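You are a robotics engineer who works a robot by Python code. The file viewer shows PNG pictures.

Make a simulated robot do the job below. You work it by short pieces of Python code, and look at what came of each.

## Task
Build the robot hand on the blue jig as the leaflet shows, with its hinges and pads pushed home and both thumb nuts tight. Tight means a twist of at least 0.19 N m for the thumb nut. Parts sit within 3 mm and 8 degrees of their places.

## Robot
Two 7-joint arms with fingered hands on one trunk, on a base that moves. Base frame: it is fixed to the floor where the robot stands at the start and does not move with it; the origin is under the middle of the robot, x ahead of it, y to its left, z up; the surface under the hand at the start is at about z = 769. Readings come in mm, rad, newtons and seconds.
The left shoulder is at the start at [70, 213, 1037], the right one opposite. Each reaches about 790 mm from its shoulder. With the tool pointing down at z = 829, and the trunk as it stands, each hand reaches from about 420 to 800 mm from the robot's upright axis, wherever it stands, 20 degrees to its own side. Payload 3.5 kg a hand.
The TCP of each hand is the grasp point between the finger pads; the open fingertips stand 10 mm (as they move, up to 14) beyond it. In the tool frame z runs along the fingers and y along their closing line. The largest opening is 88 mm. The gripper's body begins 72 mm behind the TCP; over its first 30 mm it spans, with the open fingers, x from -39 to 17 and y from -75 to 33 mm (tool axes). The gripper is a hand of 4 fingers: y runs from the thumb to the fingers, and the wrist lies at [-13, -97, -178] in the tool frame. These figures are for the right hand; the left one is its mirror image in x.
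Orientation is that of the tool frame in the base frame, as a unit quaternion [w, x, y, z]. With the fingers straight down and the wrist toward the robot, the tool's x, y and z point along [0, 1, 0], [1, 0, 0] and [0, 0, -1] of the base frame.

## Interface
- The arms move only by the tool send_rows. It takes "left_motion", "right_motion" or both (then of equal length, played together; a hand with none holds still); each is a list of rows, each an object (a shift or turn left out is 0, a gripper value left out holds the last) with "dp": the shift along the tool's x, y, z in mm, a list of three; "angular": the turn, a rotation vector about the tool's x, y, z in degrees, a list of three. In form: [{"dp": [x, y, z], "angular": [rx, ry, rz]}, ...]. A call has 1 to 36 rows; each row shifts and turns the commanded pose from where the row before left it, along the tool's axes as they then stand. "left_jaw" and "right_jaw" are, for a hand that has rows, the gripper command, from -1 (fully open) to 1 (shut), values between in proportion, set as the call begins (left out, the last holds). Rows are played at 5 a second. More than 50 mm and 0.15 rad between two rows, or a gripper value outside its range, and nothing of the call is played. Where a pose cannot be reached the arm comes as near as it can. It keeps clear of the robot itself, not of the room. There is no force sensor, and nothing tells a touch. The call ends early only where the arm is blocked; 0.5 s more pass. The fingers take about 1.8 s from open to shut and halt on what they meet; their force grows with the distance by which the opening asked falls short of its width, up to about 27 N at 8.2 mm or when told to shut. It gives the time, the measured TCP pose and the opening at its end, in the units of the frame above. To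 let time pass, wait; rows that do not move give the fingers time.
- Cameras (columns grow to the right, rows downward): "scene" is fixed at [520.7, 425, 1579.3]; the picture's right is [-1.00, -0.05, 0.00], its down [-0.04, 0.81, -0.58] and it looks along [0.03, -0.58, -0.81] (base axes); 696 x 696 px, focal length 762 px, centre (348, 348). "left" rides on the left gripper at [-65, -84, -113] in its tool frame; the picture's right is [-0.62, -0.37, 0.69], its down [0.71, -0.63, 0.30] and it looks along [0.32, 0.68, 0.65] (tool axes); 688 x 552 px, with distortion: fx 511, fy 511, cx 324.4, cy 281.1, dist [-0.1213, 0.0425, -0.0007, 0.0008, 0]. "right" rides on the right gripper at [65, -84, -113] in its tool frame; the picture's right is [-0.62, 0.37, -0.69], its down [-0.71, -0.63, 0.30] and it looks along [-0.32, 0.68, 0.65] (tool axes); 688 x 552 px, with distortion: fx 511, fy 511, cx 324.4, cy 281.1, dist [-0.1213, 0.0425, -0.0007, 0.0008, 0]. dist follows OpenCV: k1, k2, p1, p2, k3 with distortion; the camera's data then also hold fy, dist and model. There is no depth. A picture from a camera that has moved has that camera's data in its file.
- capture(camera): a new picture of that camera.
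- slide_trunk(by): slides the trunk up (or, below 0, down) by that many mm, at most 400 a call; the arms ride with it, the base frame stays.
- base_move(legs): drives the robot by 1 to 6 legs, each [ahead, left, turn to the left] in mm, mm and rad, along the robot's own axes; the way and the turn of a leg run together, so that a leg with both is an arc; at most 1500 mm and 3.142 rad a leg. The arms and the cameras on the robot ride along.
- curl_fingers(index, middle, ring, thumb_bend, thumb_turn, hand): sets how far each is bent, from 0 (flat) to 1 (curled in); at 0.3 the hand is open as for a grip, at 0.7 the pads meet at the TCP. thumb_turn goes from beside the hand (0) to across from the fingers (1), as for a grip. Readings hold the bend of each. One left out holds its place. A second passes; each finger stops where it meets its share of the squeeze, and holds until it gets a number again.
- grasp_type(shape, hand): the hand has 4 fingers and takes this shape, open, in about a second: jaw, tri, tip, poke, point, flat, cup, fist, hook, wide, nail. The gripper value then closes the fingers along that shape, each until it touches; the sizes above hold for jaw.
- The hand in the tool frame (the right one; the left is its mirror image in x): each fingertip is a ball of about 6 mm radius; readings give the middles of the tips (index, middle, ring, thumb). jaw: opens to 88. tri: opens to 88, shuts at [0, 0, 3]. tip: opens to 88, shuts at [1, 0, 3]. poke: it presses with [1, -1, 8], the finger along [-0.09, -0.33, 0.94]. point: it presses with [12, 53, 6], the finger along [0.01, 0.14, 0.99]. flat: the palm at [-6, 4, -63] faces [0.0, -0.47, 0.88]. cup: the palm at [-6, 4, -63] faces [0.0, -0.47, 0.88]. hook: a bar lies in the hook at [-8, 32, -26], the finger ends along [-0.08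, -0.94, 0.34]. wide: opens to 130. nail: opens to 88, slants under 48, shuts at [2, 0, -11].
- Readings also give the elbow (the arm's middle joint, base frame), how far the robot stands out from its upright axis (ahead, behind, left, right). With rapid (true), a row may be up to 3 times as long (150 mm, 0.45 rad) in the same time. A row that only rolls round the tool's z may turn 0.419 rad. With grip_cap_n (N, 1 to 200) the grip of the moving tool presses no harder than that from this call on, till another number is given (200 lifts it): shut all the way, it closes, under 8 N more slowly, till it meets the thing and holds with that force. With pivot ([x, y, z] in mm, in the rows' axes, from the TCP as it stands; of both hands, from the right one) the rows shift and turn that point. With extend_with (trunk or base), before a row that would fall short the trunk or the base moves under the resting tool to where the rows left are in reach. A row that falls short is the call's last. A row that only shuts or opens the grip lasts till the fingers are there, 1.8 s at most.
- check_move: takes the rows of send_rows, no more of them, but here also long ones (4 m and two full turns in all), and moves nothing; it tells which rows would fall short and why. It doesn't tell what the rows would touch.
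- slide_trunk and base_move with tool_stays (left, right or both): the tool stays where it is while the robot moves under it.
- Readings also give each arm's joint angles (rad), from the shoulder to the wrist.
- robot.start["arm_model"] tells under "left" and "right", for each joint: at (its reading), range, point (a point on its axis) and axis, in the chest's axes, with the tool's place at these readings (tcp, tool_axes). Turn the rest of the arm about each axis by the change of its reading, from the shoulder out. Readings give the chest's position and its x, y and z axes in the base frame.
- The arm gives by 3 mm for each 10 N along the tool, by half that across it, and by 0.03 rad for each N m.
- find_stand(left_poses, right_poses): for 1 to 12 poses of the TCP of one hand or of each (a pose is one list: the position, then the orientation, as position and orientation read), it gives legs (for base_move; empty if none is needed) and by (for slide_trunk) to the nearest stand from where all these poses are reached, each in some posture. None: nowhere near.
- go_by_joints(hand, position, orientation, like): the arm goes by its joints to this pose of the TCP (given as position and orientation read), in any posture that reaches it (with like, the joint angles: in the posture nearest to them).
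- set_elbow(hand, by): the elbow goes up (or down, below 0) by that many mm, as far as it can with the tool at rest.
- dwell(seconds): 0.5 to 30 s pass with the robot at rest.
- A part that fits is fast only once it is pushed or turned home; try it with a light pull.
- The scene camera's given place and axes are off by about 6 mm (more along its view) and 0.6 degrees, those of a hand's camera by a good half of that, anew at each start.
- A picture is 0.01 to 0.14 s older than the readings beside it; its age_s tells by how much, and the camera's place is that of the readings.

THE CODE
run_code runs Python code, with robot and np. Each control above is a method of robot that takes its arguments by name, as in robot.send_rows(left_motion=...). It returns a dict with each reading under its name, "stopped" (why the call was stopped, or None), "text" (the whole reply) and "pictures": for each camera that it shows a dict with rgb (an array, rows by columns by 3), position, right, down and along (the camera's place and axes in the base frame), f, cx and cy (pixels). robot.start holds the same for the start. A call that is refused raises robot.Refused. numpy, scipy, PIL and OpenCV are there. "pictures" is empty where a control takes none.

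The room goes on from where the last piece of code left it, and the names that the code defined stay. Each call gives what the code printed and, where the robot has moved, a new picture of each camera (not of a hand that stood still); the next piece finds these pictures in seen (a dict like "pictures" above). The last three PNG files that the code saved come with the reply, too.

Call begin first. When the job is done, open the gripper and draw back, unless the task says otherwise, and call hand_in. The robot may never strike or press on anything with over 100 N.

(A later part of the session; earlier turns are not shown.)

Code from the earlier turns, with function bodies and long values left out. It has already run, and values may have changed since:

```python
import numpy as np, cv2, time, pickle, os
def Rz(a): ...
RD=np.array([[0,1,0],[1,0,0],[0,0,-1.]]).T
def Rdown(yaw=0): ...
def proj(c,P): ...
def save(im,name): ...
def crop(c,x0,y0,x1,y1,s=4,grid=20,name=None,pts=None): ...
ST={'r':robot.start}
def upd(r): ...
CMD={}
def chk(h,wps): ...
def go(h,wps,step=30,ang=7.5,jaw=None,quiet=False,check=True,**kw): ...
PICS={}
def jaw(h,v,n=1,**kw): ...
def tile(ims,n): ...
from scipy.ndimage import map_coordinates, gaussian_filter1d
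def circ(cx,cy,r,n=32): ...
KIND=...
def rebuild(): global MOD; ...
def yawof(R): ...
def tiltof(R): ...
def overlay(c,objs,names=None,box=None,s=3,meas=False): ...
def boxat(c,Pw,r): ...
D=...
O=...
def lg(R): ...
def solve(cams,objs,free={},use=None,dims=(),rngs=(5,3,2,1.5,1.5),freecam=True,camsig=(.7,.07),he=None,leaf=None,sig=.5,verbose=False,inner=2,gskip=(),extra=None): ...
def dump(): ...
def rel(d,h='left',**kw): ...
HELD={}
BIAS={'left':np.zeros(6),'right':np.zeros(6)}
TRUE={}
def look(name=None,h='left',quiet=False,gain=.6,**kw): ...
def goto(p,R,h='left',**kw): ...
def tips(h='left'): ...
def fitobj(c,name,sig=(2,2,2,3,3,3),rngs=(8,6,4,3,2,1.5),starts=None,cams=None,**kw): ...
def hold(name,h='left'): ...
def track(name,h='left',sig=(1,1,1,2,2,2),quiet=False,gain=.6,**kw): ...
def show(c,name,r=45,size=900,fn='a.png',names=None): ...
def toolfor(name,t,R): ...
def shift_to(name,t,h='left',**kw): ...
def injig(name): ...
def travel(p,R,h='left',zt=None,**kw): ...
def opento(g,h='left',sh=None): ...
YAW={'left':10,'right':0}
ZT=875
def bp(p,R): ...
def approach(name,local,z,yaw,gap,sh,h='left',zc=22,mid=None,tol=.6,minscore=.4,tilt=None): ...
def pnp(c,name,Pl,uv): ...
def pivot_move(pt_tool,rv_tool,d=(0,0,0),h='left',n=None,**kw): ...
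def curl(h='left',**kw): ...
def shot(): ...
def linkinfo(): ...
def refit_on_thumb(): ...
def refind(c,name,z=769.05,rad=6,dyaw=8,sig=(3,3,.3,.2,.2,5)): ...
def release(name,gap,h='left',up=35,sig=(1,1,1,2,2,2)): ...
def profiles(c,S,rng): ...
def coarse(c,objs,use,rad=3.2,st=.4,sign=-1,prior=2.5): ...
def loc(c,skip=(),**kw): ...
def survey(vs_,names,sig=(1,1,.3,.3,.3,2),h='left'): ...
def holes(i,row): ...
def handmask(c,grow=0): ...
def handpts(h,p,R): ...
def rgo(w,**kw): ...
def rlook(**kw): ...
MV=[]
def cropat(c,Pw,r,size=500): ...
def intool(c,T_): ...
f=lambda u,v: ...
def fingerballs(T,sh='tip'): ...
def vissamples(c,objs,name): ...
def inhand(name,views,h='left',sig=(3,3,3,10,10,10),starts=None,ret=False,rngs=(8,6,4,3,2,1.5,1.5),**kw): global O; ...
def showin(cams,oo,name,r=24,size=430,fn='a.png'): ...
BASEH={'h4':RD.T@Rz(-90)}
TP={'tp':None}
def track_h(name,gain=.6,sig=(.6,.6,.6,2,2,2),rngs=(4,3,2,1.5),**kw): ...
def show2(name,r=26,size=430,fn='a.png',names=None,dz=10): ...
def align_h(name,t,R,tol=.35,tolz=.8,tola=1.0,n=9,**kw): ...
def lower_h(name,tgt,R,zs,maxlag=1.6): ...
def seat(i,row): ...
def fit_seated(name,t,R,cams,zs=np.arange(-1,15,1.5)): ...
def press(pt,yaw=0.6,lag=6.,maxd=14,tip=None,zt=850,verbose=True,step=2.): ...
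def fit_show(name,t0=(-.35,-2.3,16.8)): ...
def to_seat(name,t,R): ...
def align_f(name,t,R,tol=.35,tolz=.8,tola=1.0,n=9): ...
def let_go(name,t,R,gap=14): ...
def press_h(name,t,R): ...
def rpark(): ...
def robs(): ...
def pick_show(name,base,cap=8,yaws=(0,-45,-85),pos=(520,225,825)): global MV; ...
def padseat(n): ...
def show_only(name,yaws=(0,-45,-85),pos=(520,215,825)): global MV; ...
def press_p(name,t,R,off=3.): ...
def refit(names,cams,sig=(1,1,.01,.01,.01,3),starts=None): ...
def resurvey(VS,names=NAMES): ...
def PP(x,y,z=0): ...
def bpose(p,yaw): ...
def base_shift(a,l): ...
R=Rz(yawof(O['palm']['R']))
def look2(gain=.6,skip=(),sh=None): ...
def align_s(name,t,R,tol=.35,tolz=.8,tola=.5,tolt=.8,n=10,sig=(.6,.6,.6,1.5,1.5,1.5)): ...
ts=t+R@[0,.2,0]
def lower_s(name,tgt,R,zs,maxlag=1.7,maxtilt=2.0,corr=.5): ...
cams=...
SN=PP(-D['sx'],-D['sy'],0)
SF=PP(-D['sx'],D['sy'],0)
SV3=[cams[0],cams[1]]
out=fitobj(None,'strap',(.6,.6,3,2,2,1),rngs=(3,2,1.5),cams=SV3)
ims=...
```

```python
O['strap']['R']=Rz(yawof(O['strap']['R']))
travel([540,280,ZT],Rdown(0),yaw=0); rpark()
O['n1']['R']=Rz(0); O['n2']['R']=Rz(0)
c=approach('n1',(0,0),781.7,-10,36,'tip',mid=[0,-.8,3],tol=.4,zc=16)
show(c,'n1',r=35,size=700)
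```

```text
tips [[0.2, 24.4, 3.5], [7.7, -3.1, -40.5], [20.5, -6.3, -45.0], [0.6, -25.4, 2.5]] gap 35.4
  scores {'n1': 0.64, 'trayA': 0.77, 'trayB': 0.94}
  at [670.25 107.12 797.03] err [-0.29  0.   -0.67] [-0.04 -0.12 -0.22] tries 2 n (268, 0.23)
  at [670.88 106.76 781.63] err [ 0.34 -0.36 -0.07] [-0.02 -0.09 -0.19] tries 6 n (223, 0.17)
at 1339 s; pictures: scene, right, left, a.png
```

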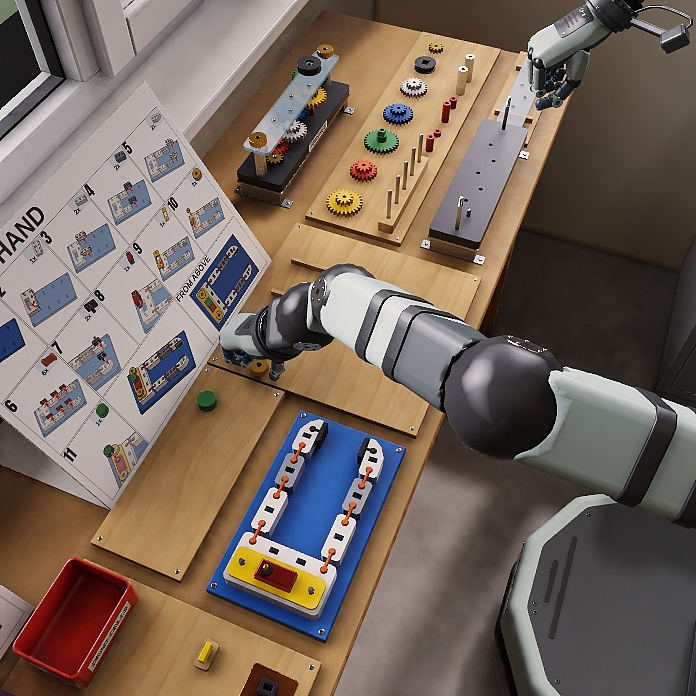

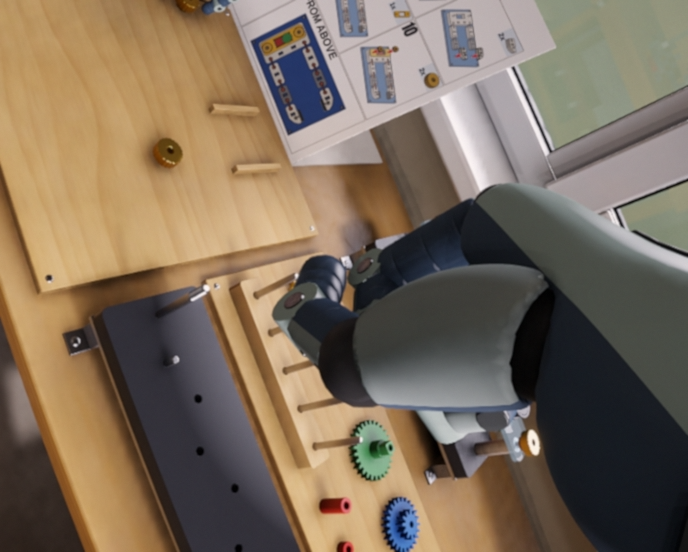

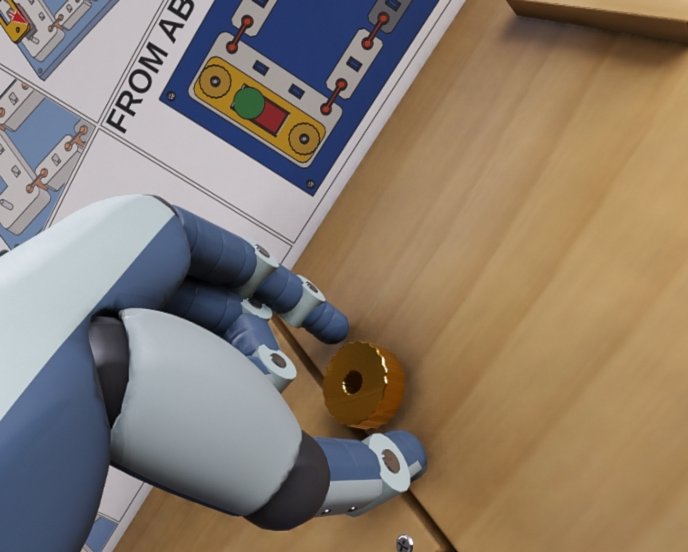

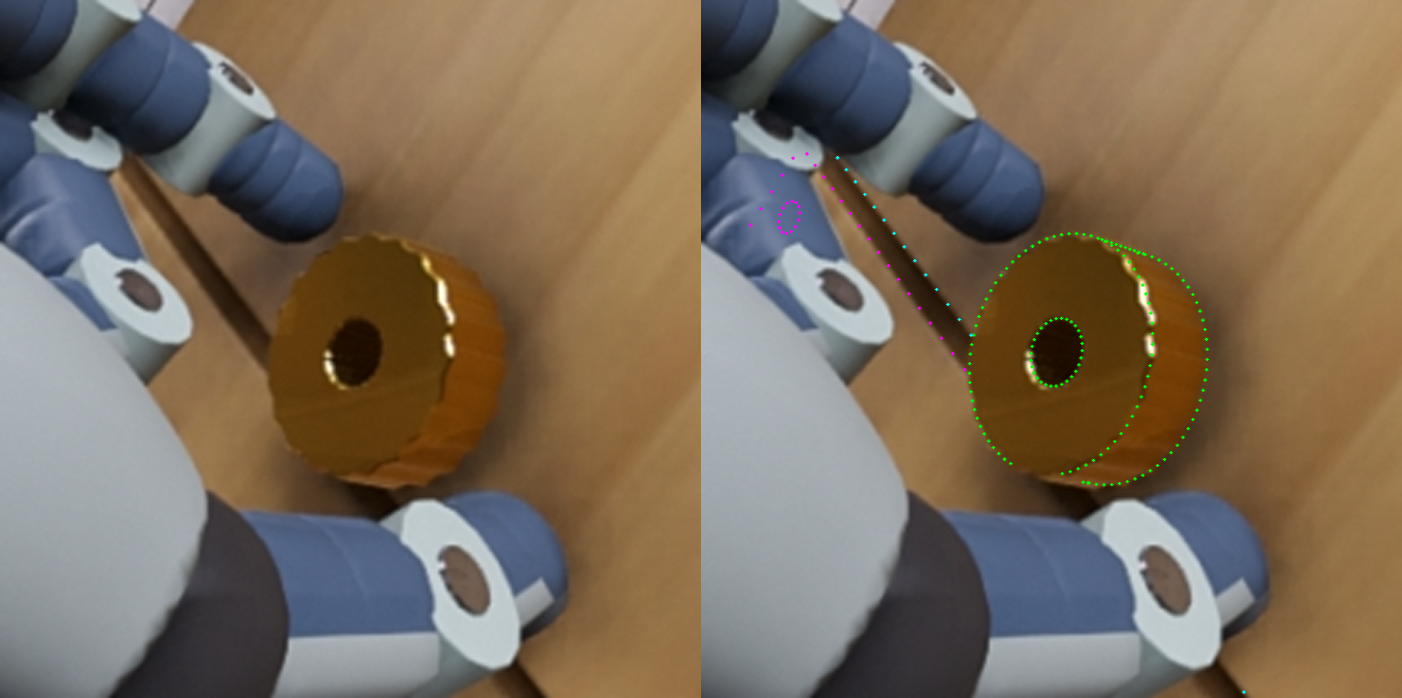

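```python
def grabnut(n,cap=8):
    jaw('left',1,grip_cap_n=cap); print('gap',ST['r']['left_finger_gap'],tips().tolist())
    O[n]['R']=Rz(yawof(TRUE['left'][1]@RD.T)); hold(n); BASEH[n]=RD.T@Rz(0)
    y=TRUE['left'][1][:,1]
    c0=track(n,sig=(2,2,.3,2,2,.01),starts=[np.zeros(6),np.r_[y*1.5,0,0,0],np.r_[-y*1.5,0,0,0]],gain=0)
    upd(robot.dwell(seconds=1.5)); rel((0,0,4),step=2); c=track(n,sig=(1,1,.5,2,2,.01),gain=0); print(lg(HELD[n][2]@BASEH[n].T),tips().tolist())
    upd(robot.dwell(seconds=2)); c=track(n,sig=(1,1,.5,2,2,.01),gain=0); show(c,n,r=30,size=600)
grabnut('n1')
```

```text
gap 16.7 [[-1.1, 13.0, 4.6], [7.2, -2.7, -44.2], [21.6, -5.8, -49.4], [-0.1, -16.4, 1.4]]
   n1 [669.11 107.09 773.88] yaw -10.19 tilt [-0.63 -0.18] | in hand [ 0.12 -1.69  7.49] slip [-0.5  -0.09 -0.03] [-0.64 -0.19 -0.  ] | fit (84, 0.22) (49, 93) cam (100, 0.07) t-c [ 3.29  5.7  -1.68]
   n1 [669.47 106.82 778.49] yaw -10.18 tilt [-0.74 -0.74] | in hand [ 0.13 -1.85  7.51] slip [-0.16  0.04 -0.02] [-0.1  -0.55 -0.  ] | fit (87, 0.26) (51, 97) cam (97, 0.06) t-c [ 3.8   5.38 -1.04]
[-0.76 -0.59  0.  ] [[-0.8, 13.2, 2.8], [6.4, -1.5, -48.7], [20.7, -4.1, -55.1], [-0.1, -16.4, 1.4]]
   n1 [669.49 106.53 778.49] yaw -10.18 tilt [-0.67 -0.8 ] | in hand [-0.29 -1.88  7.64] slip [-0.1  -0.41 -0.13] [ 0.08 -0.05 -0.  ] | fit (82, 0.24) (46, 95) cam (95, 0.06) t-c [ 3.92  5.5  -0.91]
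at 1345 s; pictures: scene, left, a.png
```

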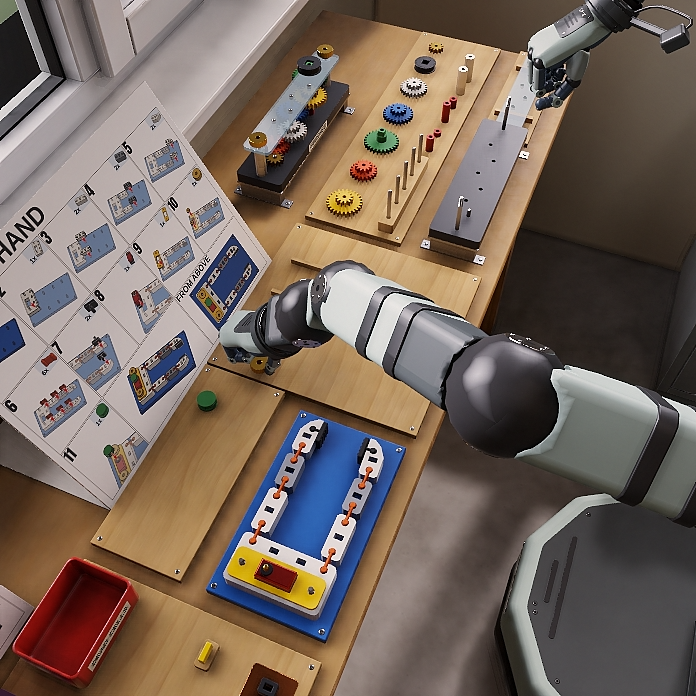

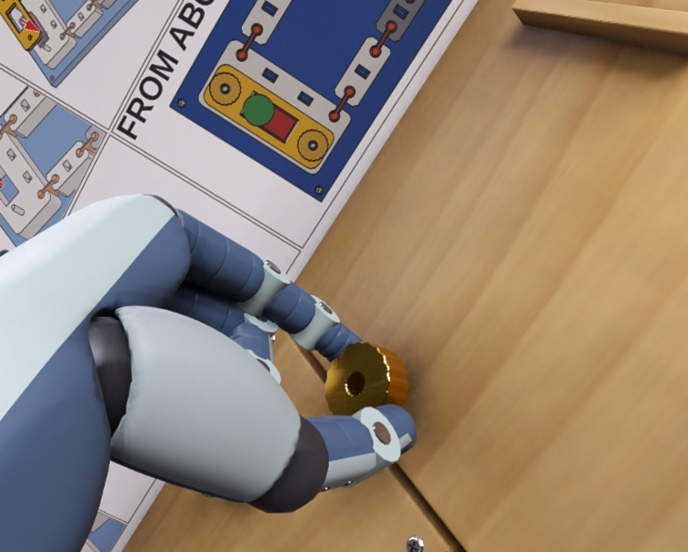

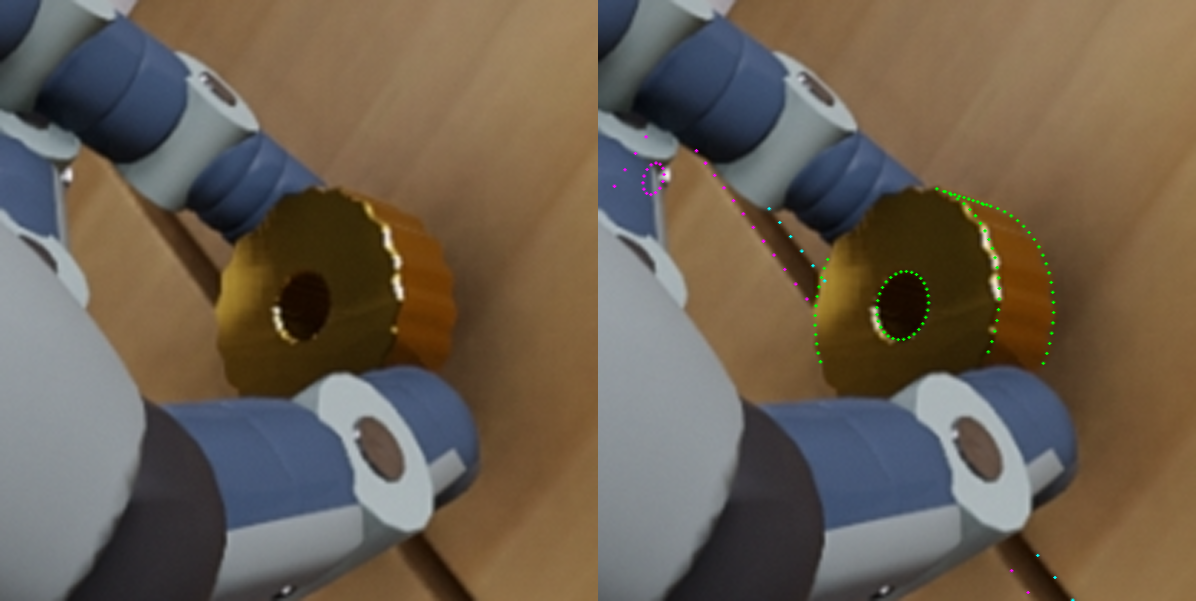

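```python
show_only('n1',yaws=(0,-45,-85),pos=(520,225,835))
tp=[(-.8,13.2,3.2),(7,-2,-48),(21,-4,-52),(-.1,-16.4,1.4)]
views=[(m[0],m[2],tp) for m in MV]+[(m[1],m[2],tp) for m in MV]
cams,oo=inhand('n1',views,sig=(2,2,2,4,4,.01),rngs=(5,3,2,1.5))
ims=[]
for cc in cams[3:]:
    b=boxat(cc,oo['n1']['t'],22); ims+=[crop(cc,*b,520/(b[2]-b[0]),grid=0)]
for cc in cams[3:]:
    b=boxat(cc,oo['n1']['t'],22); ims+=[overlay(cc,oo,['n1'],b,520/(b[2]-b[0]))]
save(tile(ims,3),'a.png')
```

```text
gap 15.0
  in hand [ 0.22 -1.78  7.11] rot [ 1.1  -0.26 -0.  ] (259, 606) sd [0.05 0.07 0.04 0.35 0.25 0.01]
at 1363 s; pictures: scene, right, left, a.png
```

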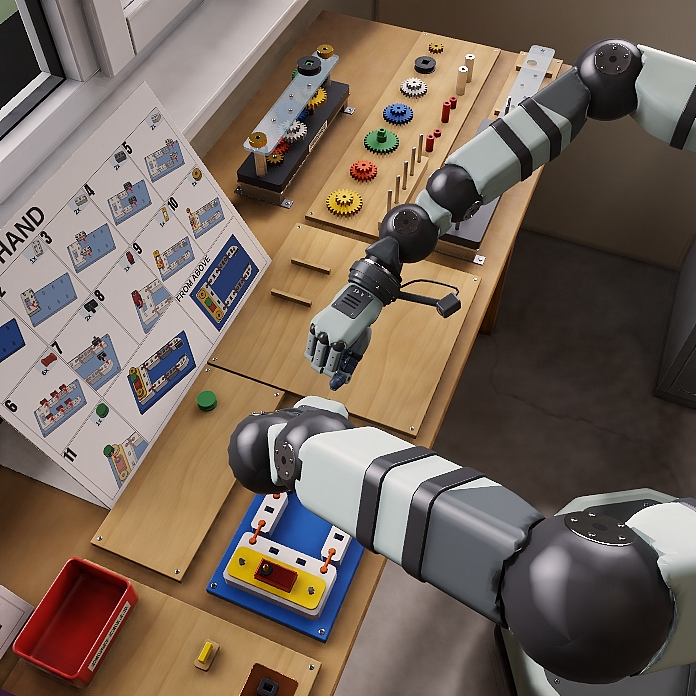

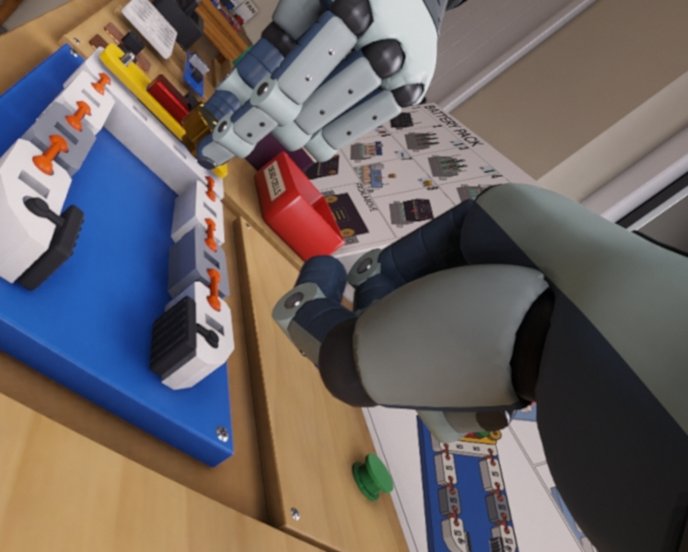

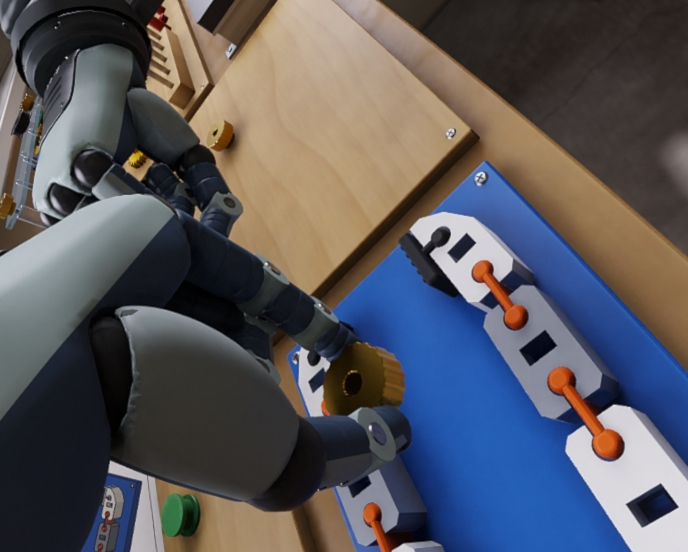

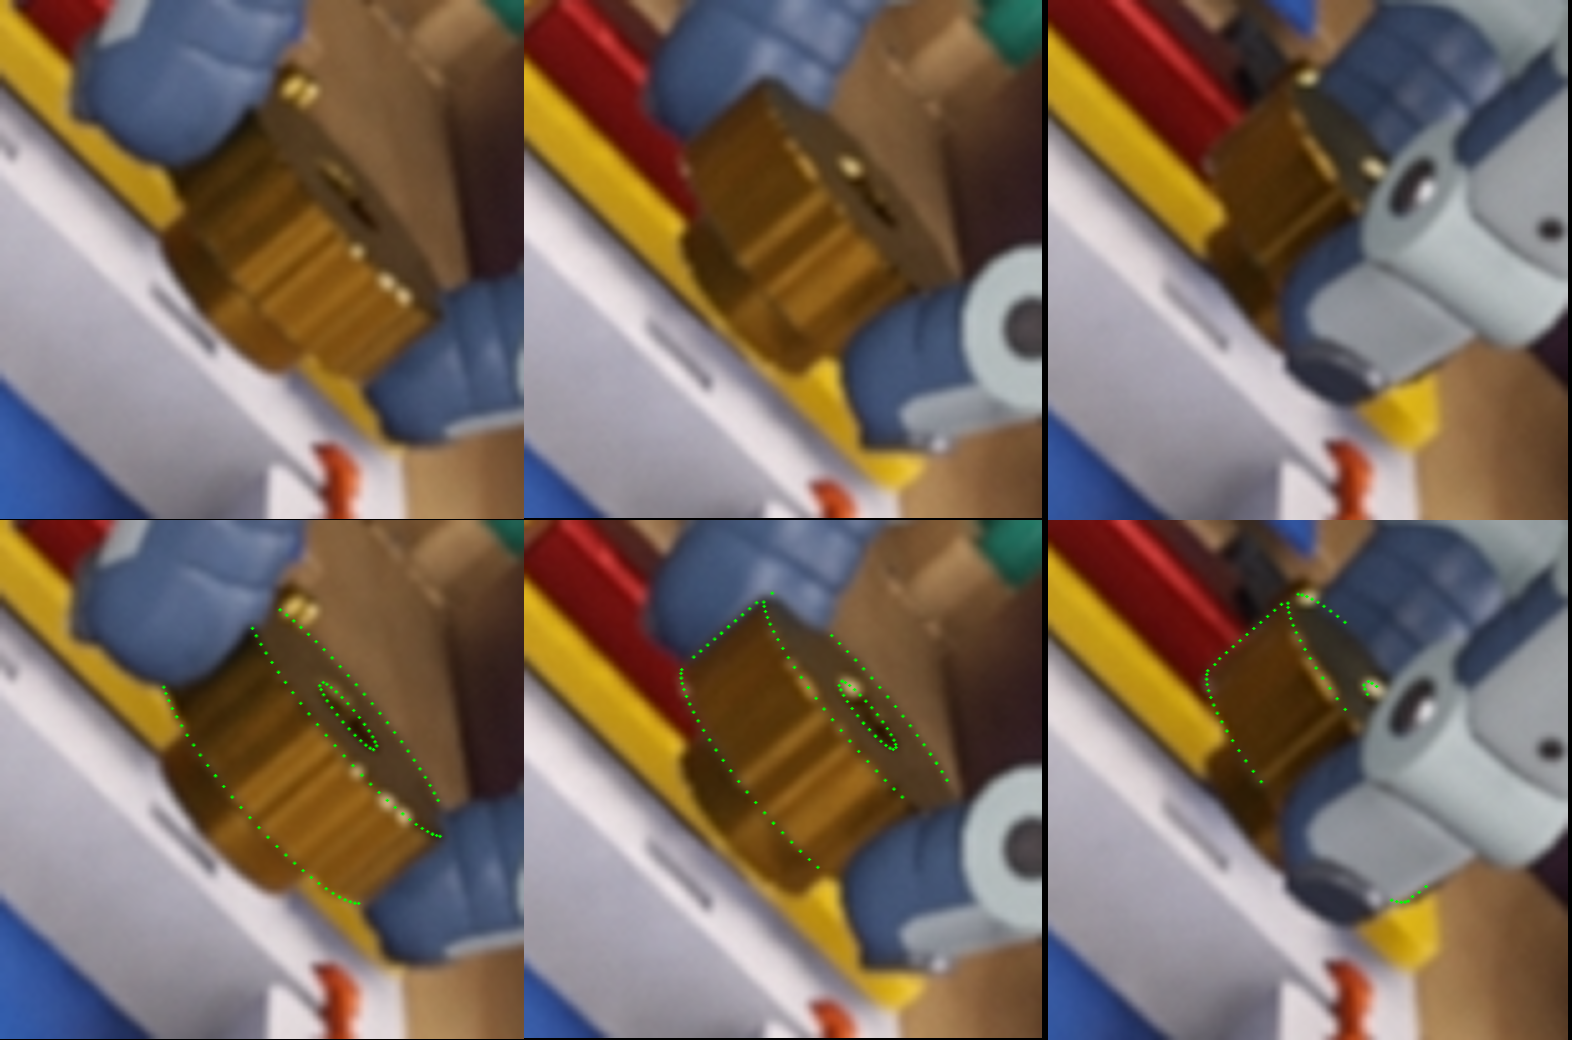

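```python
def m_nut(b,d):
    H=d['nH']; b.arc(0,0,H,d['nR']); b.arc(0,0,H,d['nr'],sp=.7); b.g=1; b.arc(0,0,0,d['nR']); b.g=0; b.cyl.append((0,0,d['nR'],1,H-1,0)); b.solid(circ(0,0,d['nR']),[circ(0,0,d['nr'])],0,H)
    b.arc(0,0,-d['nC'],d['ncr']); b.cyl.append((0,0,d['ncr'],-d['nC']+.7,-.7,0)); b.solid(circ(0,0,d['ncr']),[],-d['nC'],0)
D['nC']=5.; D['ncr']=7.5
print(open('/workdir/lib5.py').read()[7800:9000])
```

```text
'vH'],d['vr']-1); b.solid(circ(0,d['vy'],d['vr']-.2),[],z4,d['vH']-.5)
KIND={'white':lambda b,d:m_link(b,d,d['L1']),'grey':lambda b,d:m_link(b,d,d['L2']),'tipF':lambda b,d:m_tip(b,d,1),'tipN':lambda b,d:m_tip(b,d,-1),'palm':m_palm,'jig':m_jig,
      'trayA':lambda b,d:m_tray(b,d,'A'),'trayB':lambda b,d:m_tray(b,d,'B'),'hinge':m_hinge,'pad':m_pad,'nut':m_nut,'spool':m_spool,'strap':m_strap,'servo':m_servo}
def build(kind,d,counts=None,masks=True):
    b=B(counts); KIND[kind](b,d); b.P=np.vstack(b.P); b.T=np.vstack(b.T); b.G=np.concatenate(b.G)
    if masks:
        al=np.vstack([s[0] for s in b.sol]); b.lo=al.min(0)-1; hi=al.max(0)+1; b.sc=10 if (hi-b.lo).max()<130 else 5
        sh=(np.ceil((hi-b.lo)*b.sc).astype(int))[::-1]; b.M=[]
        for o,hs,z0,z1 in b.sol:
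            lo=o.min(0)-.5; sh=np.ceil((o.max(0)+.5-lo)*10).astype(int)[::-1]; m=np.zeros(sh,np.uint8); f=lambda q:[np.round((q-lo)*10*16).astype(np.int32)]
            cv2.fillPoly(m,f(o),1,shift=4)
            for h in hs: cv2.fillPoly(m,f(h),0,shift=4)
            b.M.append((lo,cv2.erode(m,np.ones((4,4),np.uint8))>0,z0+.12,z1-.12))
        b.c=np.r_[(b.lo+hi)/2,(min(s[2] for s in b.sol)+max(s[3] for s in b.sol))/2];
at 1363 s; pictures: none, as the robot has not moved
```

```python
KIND['nut']=m_nut; rebuild()
for cc in cams: cc.pop('fimg',None)
out=solve(cams,oo,{'n1':np.array([1,1,1,2,2,.01])},freecam=False,dims=('nC','ncr'),rngs=(4,3,2,1.5)); print(D['nC'],D['ncr'],oo['n1']['t'],lg(oo['n1']['R']@BASEH['n1'].T),out['st'].get('n1'))
HELD['n1']=('left',oo['n1']['t'],oo['n1']['R']); TP['tp']=tp
# refine the palm (studs) first
def nutgoal(S_,z,yaw): return np.r_[S_[:2],O['jig']['t'][2]+z],Rz(yaw)
tn,Rn=nutgoal(SN,50,-47)
p,Rt=toolfor('n1',tn,Rn); travel(p,Rt,zt=850,yaw=-47,step=15)
def track_n(name,gain=.6,sig=(.6,.6,.6,1.5,1.5,.01),**kw): return track_h(name,gain=gain,sig=sig,**kw)
out=track_n('n1',gain=1); print(HELD['n1'][1],lg(HELD['n1'][2]@BASEH['n1'].T),out['score'])
objs={k:dict(v) for k,v in O.items()}
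o2=solve(list(PICS['l2'])+[m[0] for m in MV],objs,{'palm':np.array([.5,.5,.01,.01,.01,.5]),'strap':np.array([.5,.5,.5,.01,.01,.5]),'servo':np.array([.5,.5,.5,.01,.01,.5])},use=[k for k in O if k!='n1'],rngs=(2,1.5))
print(objs['palm']['t']-O['palm']['t'],yawof(objs['palm']['R'])-yawof(O['palm']['R']))
show2('n1',r=30,dz=-5)
```

```text
5.027664706280307 7.243629961774183 [ 0.28 -1.74  7.12] [ 1.23 -0.25 -0.  ] (573, 0.43)
[ 0.48 -1.6   7.18] [ 1.71 -0.18 -0.  ] (97, 214)
[ 0.13 -0.03 -0.  ] -0.13562171196038264
at 1365 s; pictures: scene, left, a.png
```

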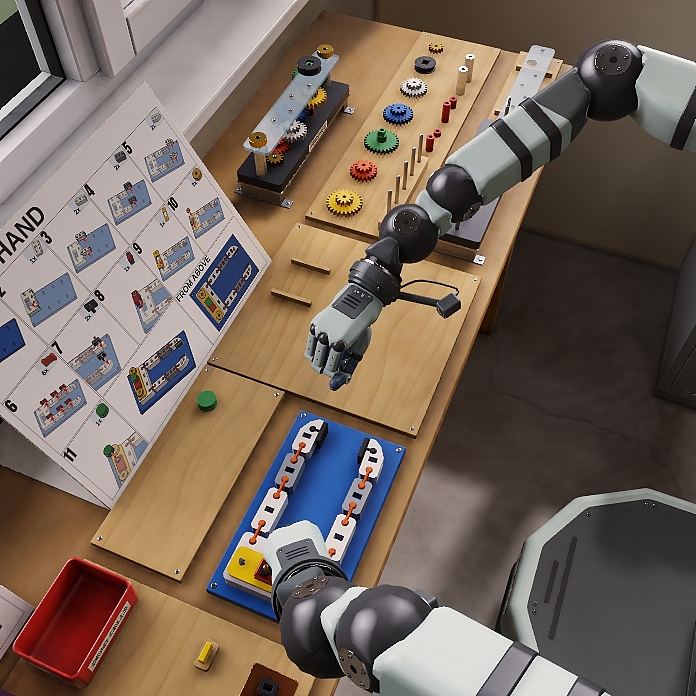

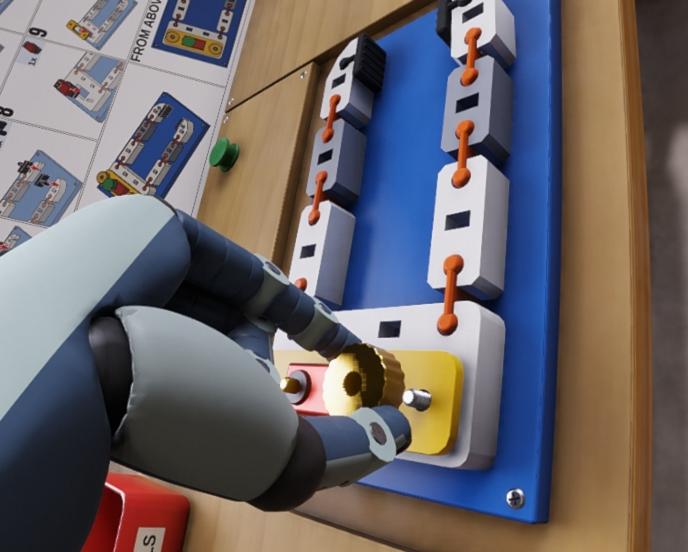

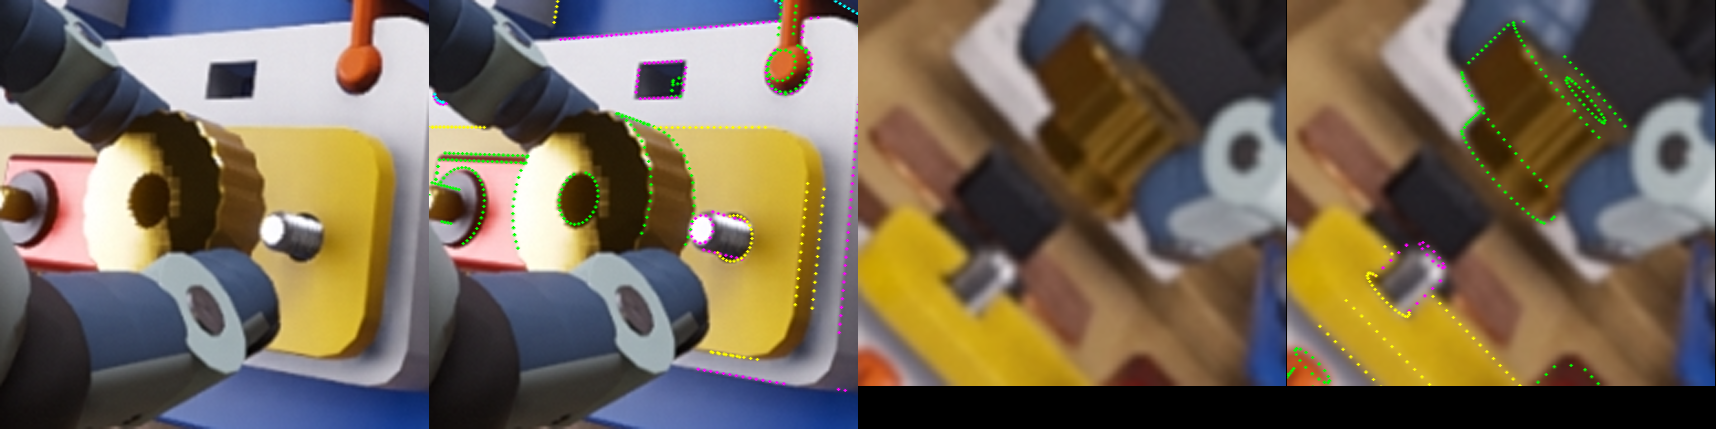

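```python
for k in ('palm','strap','servo'): O[k]=objs[k]
SN=PP(-D['sx'],-D['sy'],0); SF=PP(-D['sx'],D['sy'],0)
def align_n(name,t,R,tol=.3,tolz=.8,tolt=1.2,n=10):
    t=np.array(t,float); ea=lg(O[name]['R']@R.T); rot=np.abs(ea[:2]).max()>tolt
    for i in range(n):
        if rot: p,Rt=toolfor(name,t,R); goto(p,Rt,check=(i==0),step=6)
        else: shift_to(name,t,step=6)
        out=track_n(name,gain=.7 if i<2 else .45,sig=(.4,.4,.4,.8,.8,.01)); e=O[name]['t']-t; ea=lg(O[name]['R']@R.T); rot=np.abs(ea[:2]).max()>tolt
        if np.hypot(*e[:2])<tol and abs(e[2])<tolz and not rot: break
    print('    ',e,ea,'tries',i+1,'in hand',HELD[name][1],lg(HELD[name][2]@BASEH[name].T),out['score'])
def nutstate(name,S_):
    o=O[name]; return 'xy',(o['t']-S_)[:2],'z',round(o['t'][2]-S_[2],2),'tilt',tiltof(o['R'])
def lower_n(name,S_,n,dz=1.2,maxlag=1.3):
    lag0=(TRUE['left'][0]-CMD['left'][0])[2]*.5+.5*BIAS['left'][2]; h0=HELD[name][1][2]
    for i in range(n):
        e0=(O[name]['t']-S_)[:2]
        go('left',(CMD['left'][0]+np.r_[-.4*e0,-dz],CMD['left'][1]),quiet=True,check=False,step=2)
        out=track_n(name,gain=0,sig=(.5,.5,.5,2,2,.01)); lag=(TRUE['left'][0]-CMD['left'][0])[2]-lag0; sl=h0-HELD[name][1][2]
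        print('   ',*nutstate(name,S_),'arm gives',round(lag,2),'slip',round(sl,2),out['score'])
        if lag+sl>maxlag: break
tn,Rn=nutgoal(SN,40,-47); align_n('n1',tn,Rn); lower_n('n1',SN,6); show2('n1',r=26,dz=-2)
```

```text
[-0.16 -0.07 -0.66] [0.52 0.65 0.25] tries 6 in hand [ 0.37 -1.46  7.53] [ 1.87 -0.45 -0.  ] (99, 219)
    xy [-0.6  -0.85] z 39.09 tilt [0.46 0.77] arm gives 0.73 slip 0.04 (97, 217)
    xy [-0.3  -0.19] z 37.42 tilt [0.26 0.75] arm gives 0.24 slip 0.07 (87, 216)
    xy [0.02 0.23] z 36.21 tilt [0.39 0.63] arm gives 0.3 slip -0.01 (102, 217)
    xy [-0.53 -0.1 ] z 34.3 tilt [0.65 0.57] arm gives -0.55 slip 0.13 (105, 217)
    xy [-0.44  0.07] z 34.3 tilt [0.55 0.38] arm gives 0.55 slip 0.23 (97, 217)
    xy [-0.38  0.18] z 34.2 tilt [0.95 0.41] arm gives 1.26 slip 0.63 (96, 218)
at 1371 s; pictures: scene, left, a.png
```

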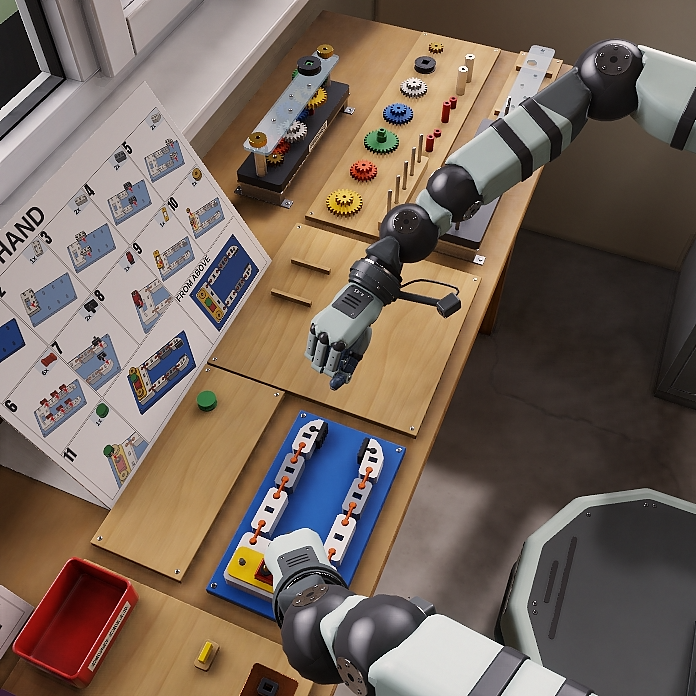

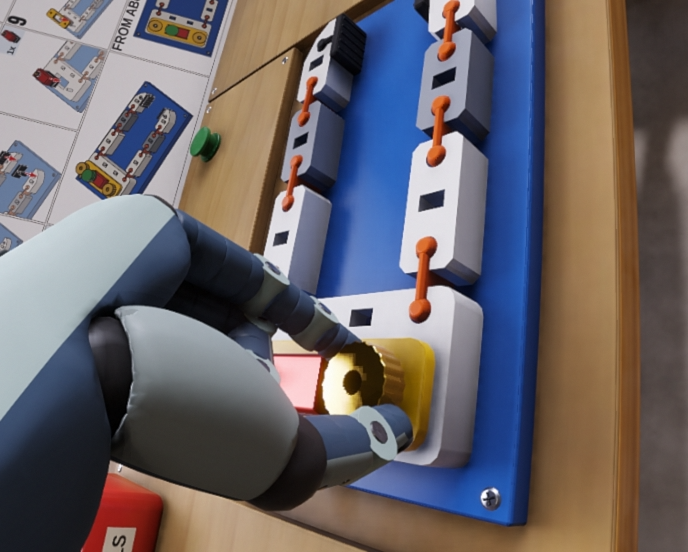

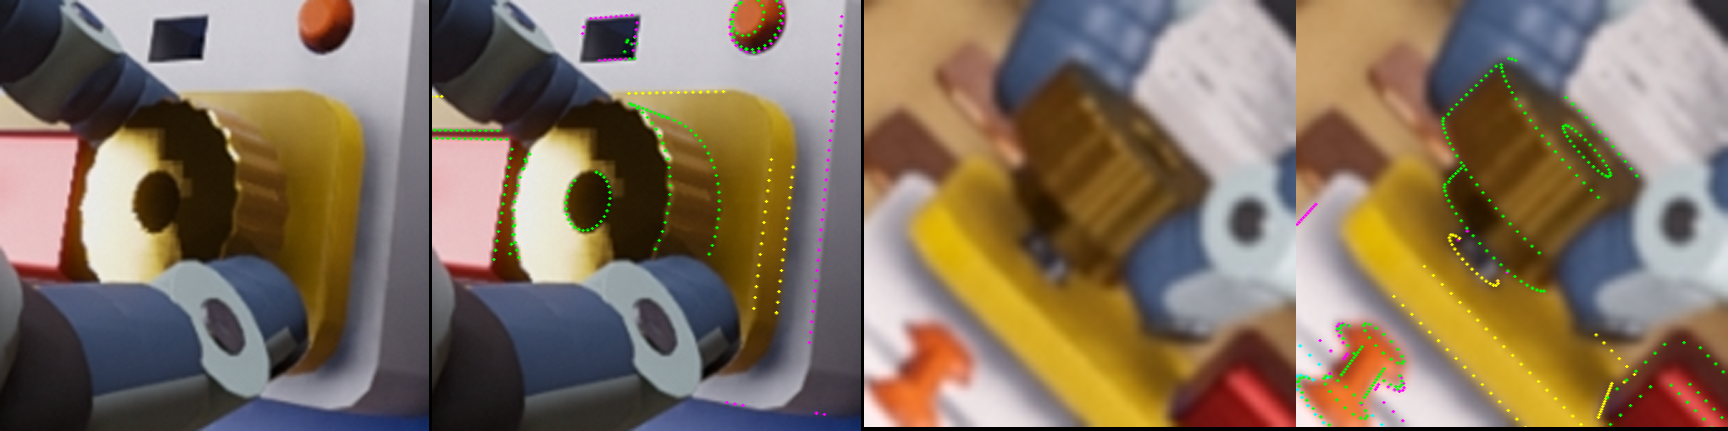

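```python
def turn(S_,dyaw,dz=0,d=(0,0),ang=7):
    p,R=CMD['left']; ax=np.r_[S_[:2]-(TRUE['left'][0]-p)[:2],0]; n=int(np.ceil(abs(dyaw)/ang)); w=[]
    for i in range(1,n+1):
        Q=Rz(dyaw*i/n); w.append((ax+Q@(p-ax)+np.r_[d,dz]*i/n,Q@R))
    r=go('left',w,quiet=True,check=abs(dyaw)>30,ang=ang+.1); YAW['left']+=dyaw; return r
NL=[]
for i in range(4):
    turn(SN,-21,-.05); out=track_n('n1',gain=0,sig=(.5,.5,.5,2,2,.01)); NL.append(PICS['l2'])
    print(YAW['left'],*nutstate('n1',SN),'arm',TRUE['left'][0]-CMD['left'][0]-BIAS['left'][:3],lg(TRUE['left'][1]@CMD['left'][1].T),'in hand',HELD['n1'][1],ST['r']['left_finger_gap'],out['score'])
ims=[]
for k in (0,1):
  for cc in NL:
    b=boxat(cc[k],O['n1']['t'],26); ims.append(crop(cc[k],*b,420/(b[2]-b[0]),grid=0))
save(tile(ims,4),'a.png')
```

```text
-68 xy [-0.06  0.68] z 34.11 tilt [ 0.93 -0.06] arm [-0.96  0.21  0.8 ] [ 0.06  0.02 -0.01] in hand [ 0.53 -1.51  6.66] 15.1 (79, 183)
-89 xy [0.03 0.82] z 34.11 tilt [ 1.24 -0.35] arm [-0.97  0.51  0.71] [ 0.02 -0.21 -0.07] in hand [ 0.35 -1.39  6.53] 15.2 (88, 208)
-110 xy [0.21 0.71] z 34.17 tilt [-0.25  0.45] arm [-1.03  0.63  1.15] [ 0.1  -0.28 -0.13] in hand [ 0.35 -1.2   6.86] 15.2 (81, 183)
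-131 xy [0.46 0.66] z 34.16 tilt [0.42 1.04] arm [-0.86  0.69  1.23] [ 0.11  0.08 -0.01] in hand [ 0.27 -1.12  6.89] 15.2 (107, 221)
at 1376 s; pictures: scene, left, a.png
```

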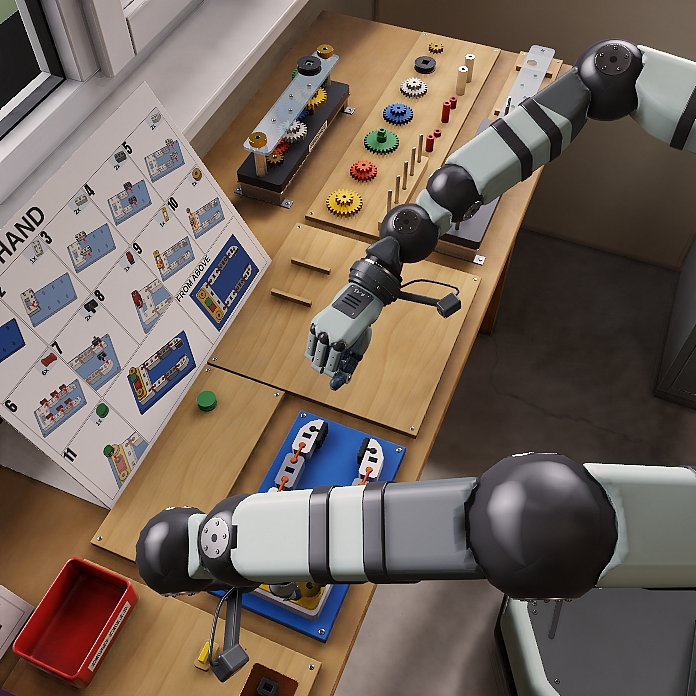

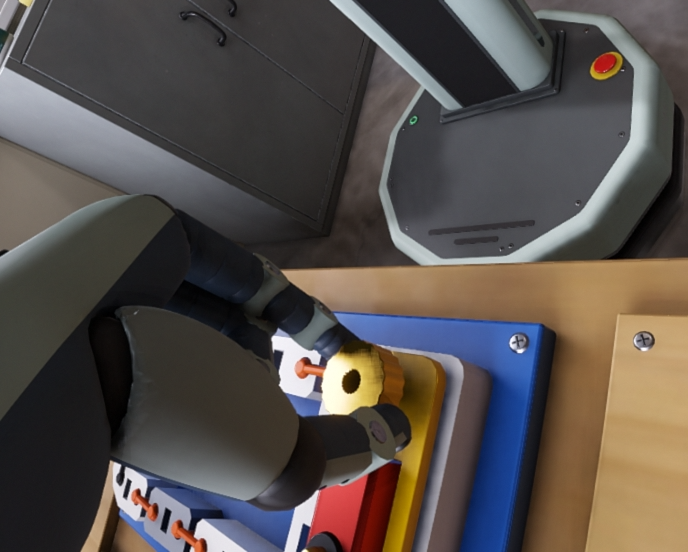

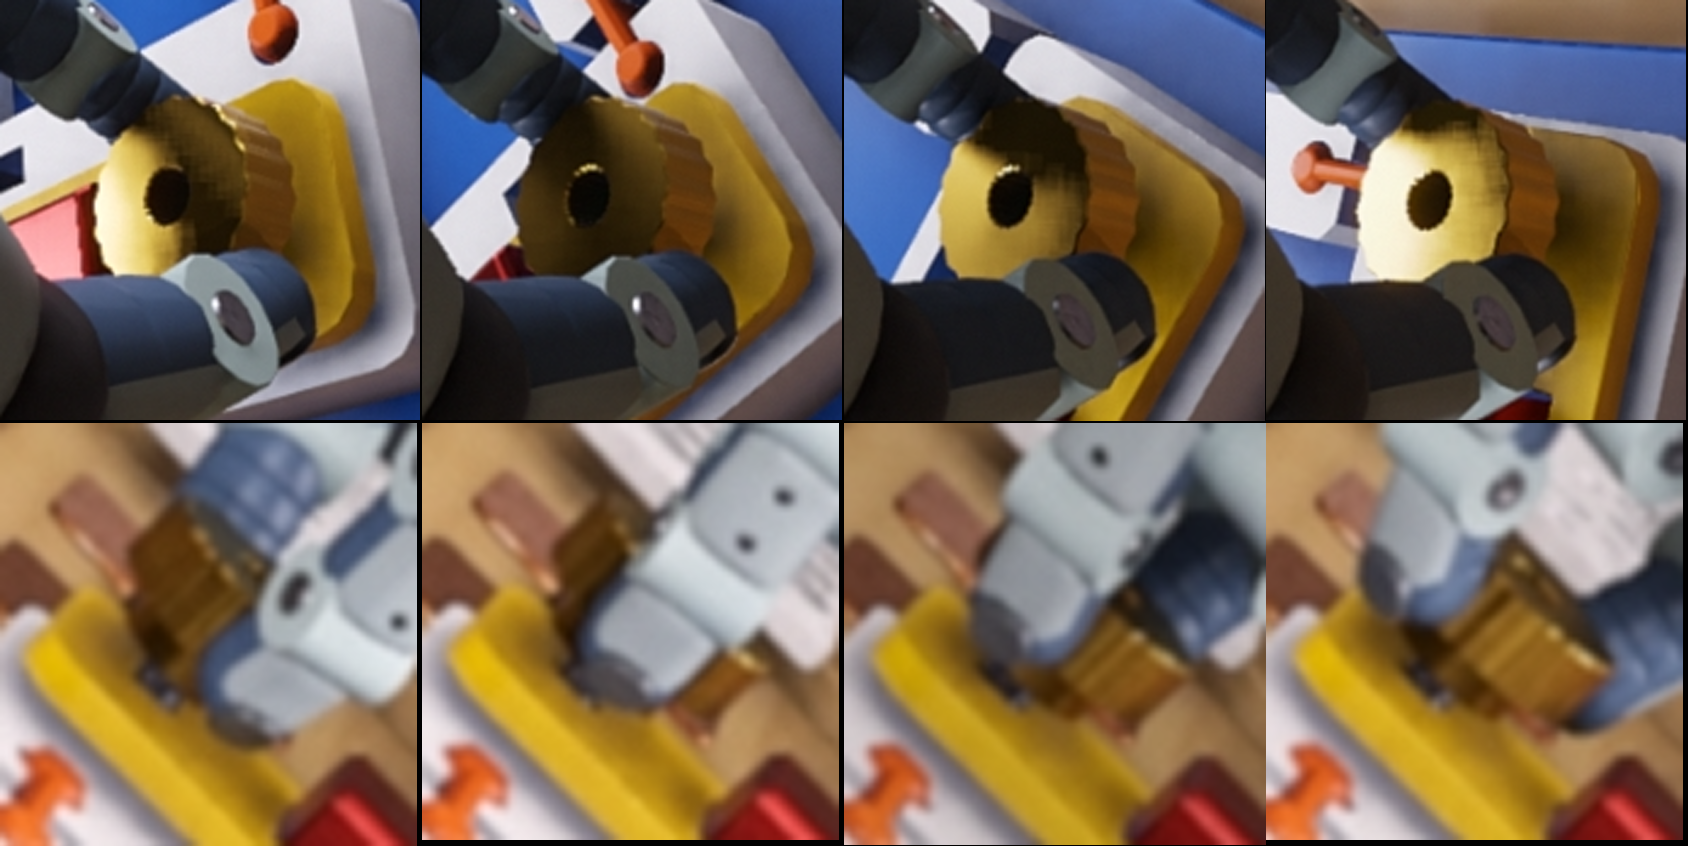

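```python
rel((0,0,.8),step=2); opento(30); del HELD['n1']; TP['tp']=None
def nutfit(name,S_,cams,zs=(0,)):
    O[name]=dict(O[name],t=np.r_[S_[:2],O[name]['t'][2]],R=np.eye(3))
    out=fitobj(None,name,(.4,.4,2,1,1,.01),rngs=(4,3,2,1.5),cams=list(cams),starts=[[0,0,z,0,0,0] for z in zs]); return out
def flutes(c,o,Ns=(20,),ret=False):
    H=D['nH']; th=np.radians(np.arange(0,360,1.5)); rs=np.arange(10.6,13.4,.05); A=[];Y=[];W=[]
    if 'fimg' not in c: c['fimg']=cv2.GaussianBlur(c['rgb'].astype(np.float32),(0,0),.55)
    v=o['R'].T@(c['position']-o['t']); a0=np.arctan2(v[1],v[0]); res=[]
    for z in (H,0):
        Pl=np.stack([np.outer(np.cos(th),rs),np.outer(np.sin(th),rs),np.full((len(th),len(rs)),z)],-1); uv=proj(c,Pl@o['R'].T+o['t']).astype(np.float32)
        im=cv2.remap(c['fimg'],uv[...,0],uv[...,1],cv2.INTER_CUBIC); g=np.linalg.norm(gaussian_filter1d(im,2.5,axis=1,order=1),axis=2)
        w=np.maximum(g-.6*g.max(1,keepdims=True),0); r=(w*rs).sum(1)/(w.sum(1)+1e-9); mid=uv[:,len(rs)//2]
        ok=(c['mask'][np.clip(mid[:,1].astype(int),0,551),np.clip(mid[:,0].astype(int),0,687)]==0)&(g.max(1)>.35)&(abs(r-12)<.9)
        if z==0: ok&=np.cos(th-a0)>.25
        r=r-gaussian_filter1d(r*ok,10,mode='wrap')/(gaussian_filter1d(ok*1.,10,mode='wrap')+1e-9)
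        res.append((th[ok],np.clip(r[ok],-.45,.45)))
    th_=np.concatenate([a for a,b in res]); r_=np.concatenate([b for a,b in res])
    Z={N:(r_*np.exp(1j*N*th_)).sum()*2/len(th_) for N in Ns}
    if ret: return Z,res
    N=Ns[0]; return np.degrees(np.angle(Z[N]))/N+yawof(o['R']),abs(Z[N])
cams=look2(skip=['n1'],gain=0); out=nutfit('n1',SN,cams); print(*nutstate('n1',SN),out['score'])
Z,res=flutes(cams[0],O['n1'],Ns=range(14,27),ret=True); print({k:round(abs(v),3) for k,v in Z.items()})
show2('n1',r=26,dz=0)
```

```text
xy [0.37 0.53] z 34.2 tilt [ 0.26 -0.11] (121, 280)
{14: np.float64(0.034), 15: np.float64(0.025), 16: np.float64(0.055), 17: np.float64(0.038), 18: np.float64(0.1), 19: np.float64(0.05), 20: np.float64(0.151), 21: np.float64(0.073), 22: np.float64(0.097), 23: np.float64(0.028), 24: np.float64(0.007), 25: np.float64(0.039), 26: np.float64(0.031)}
at 1378 s; pictures: scene, left, a.png
```

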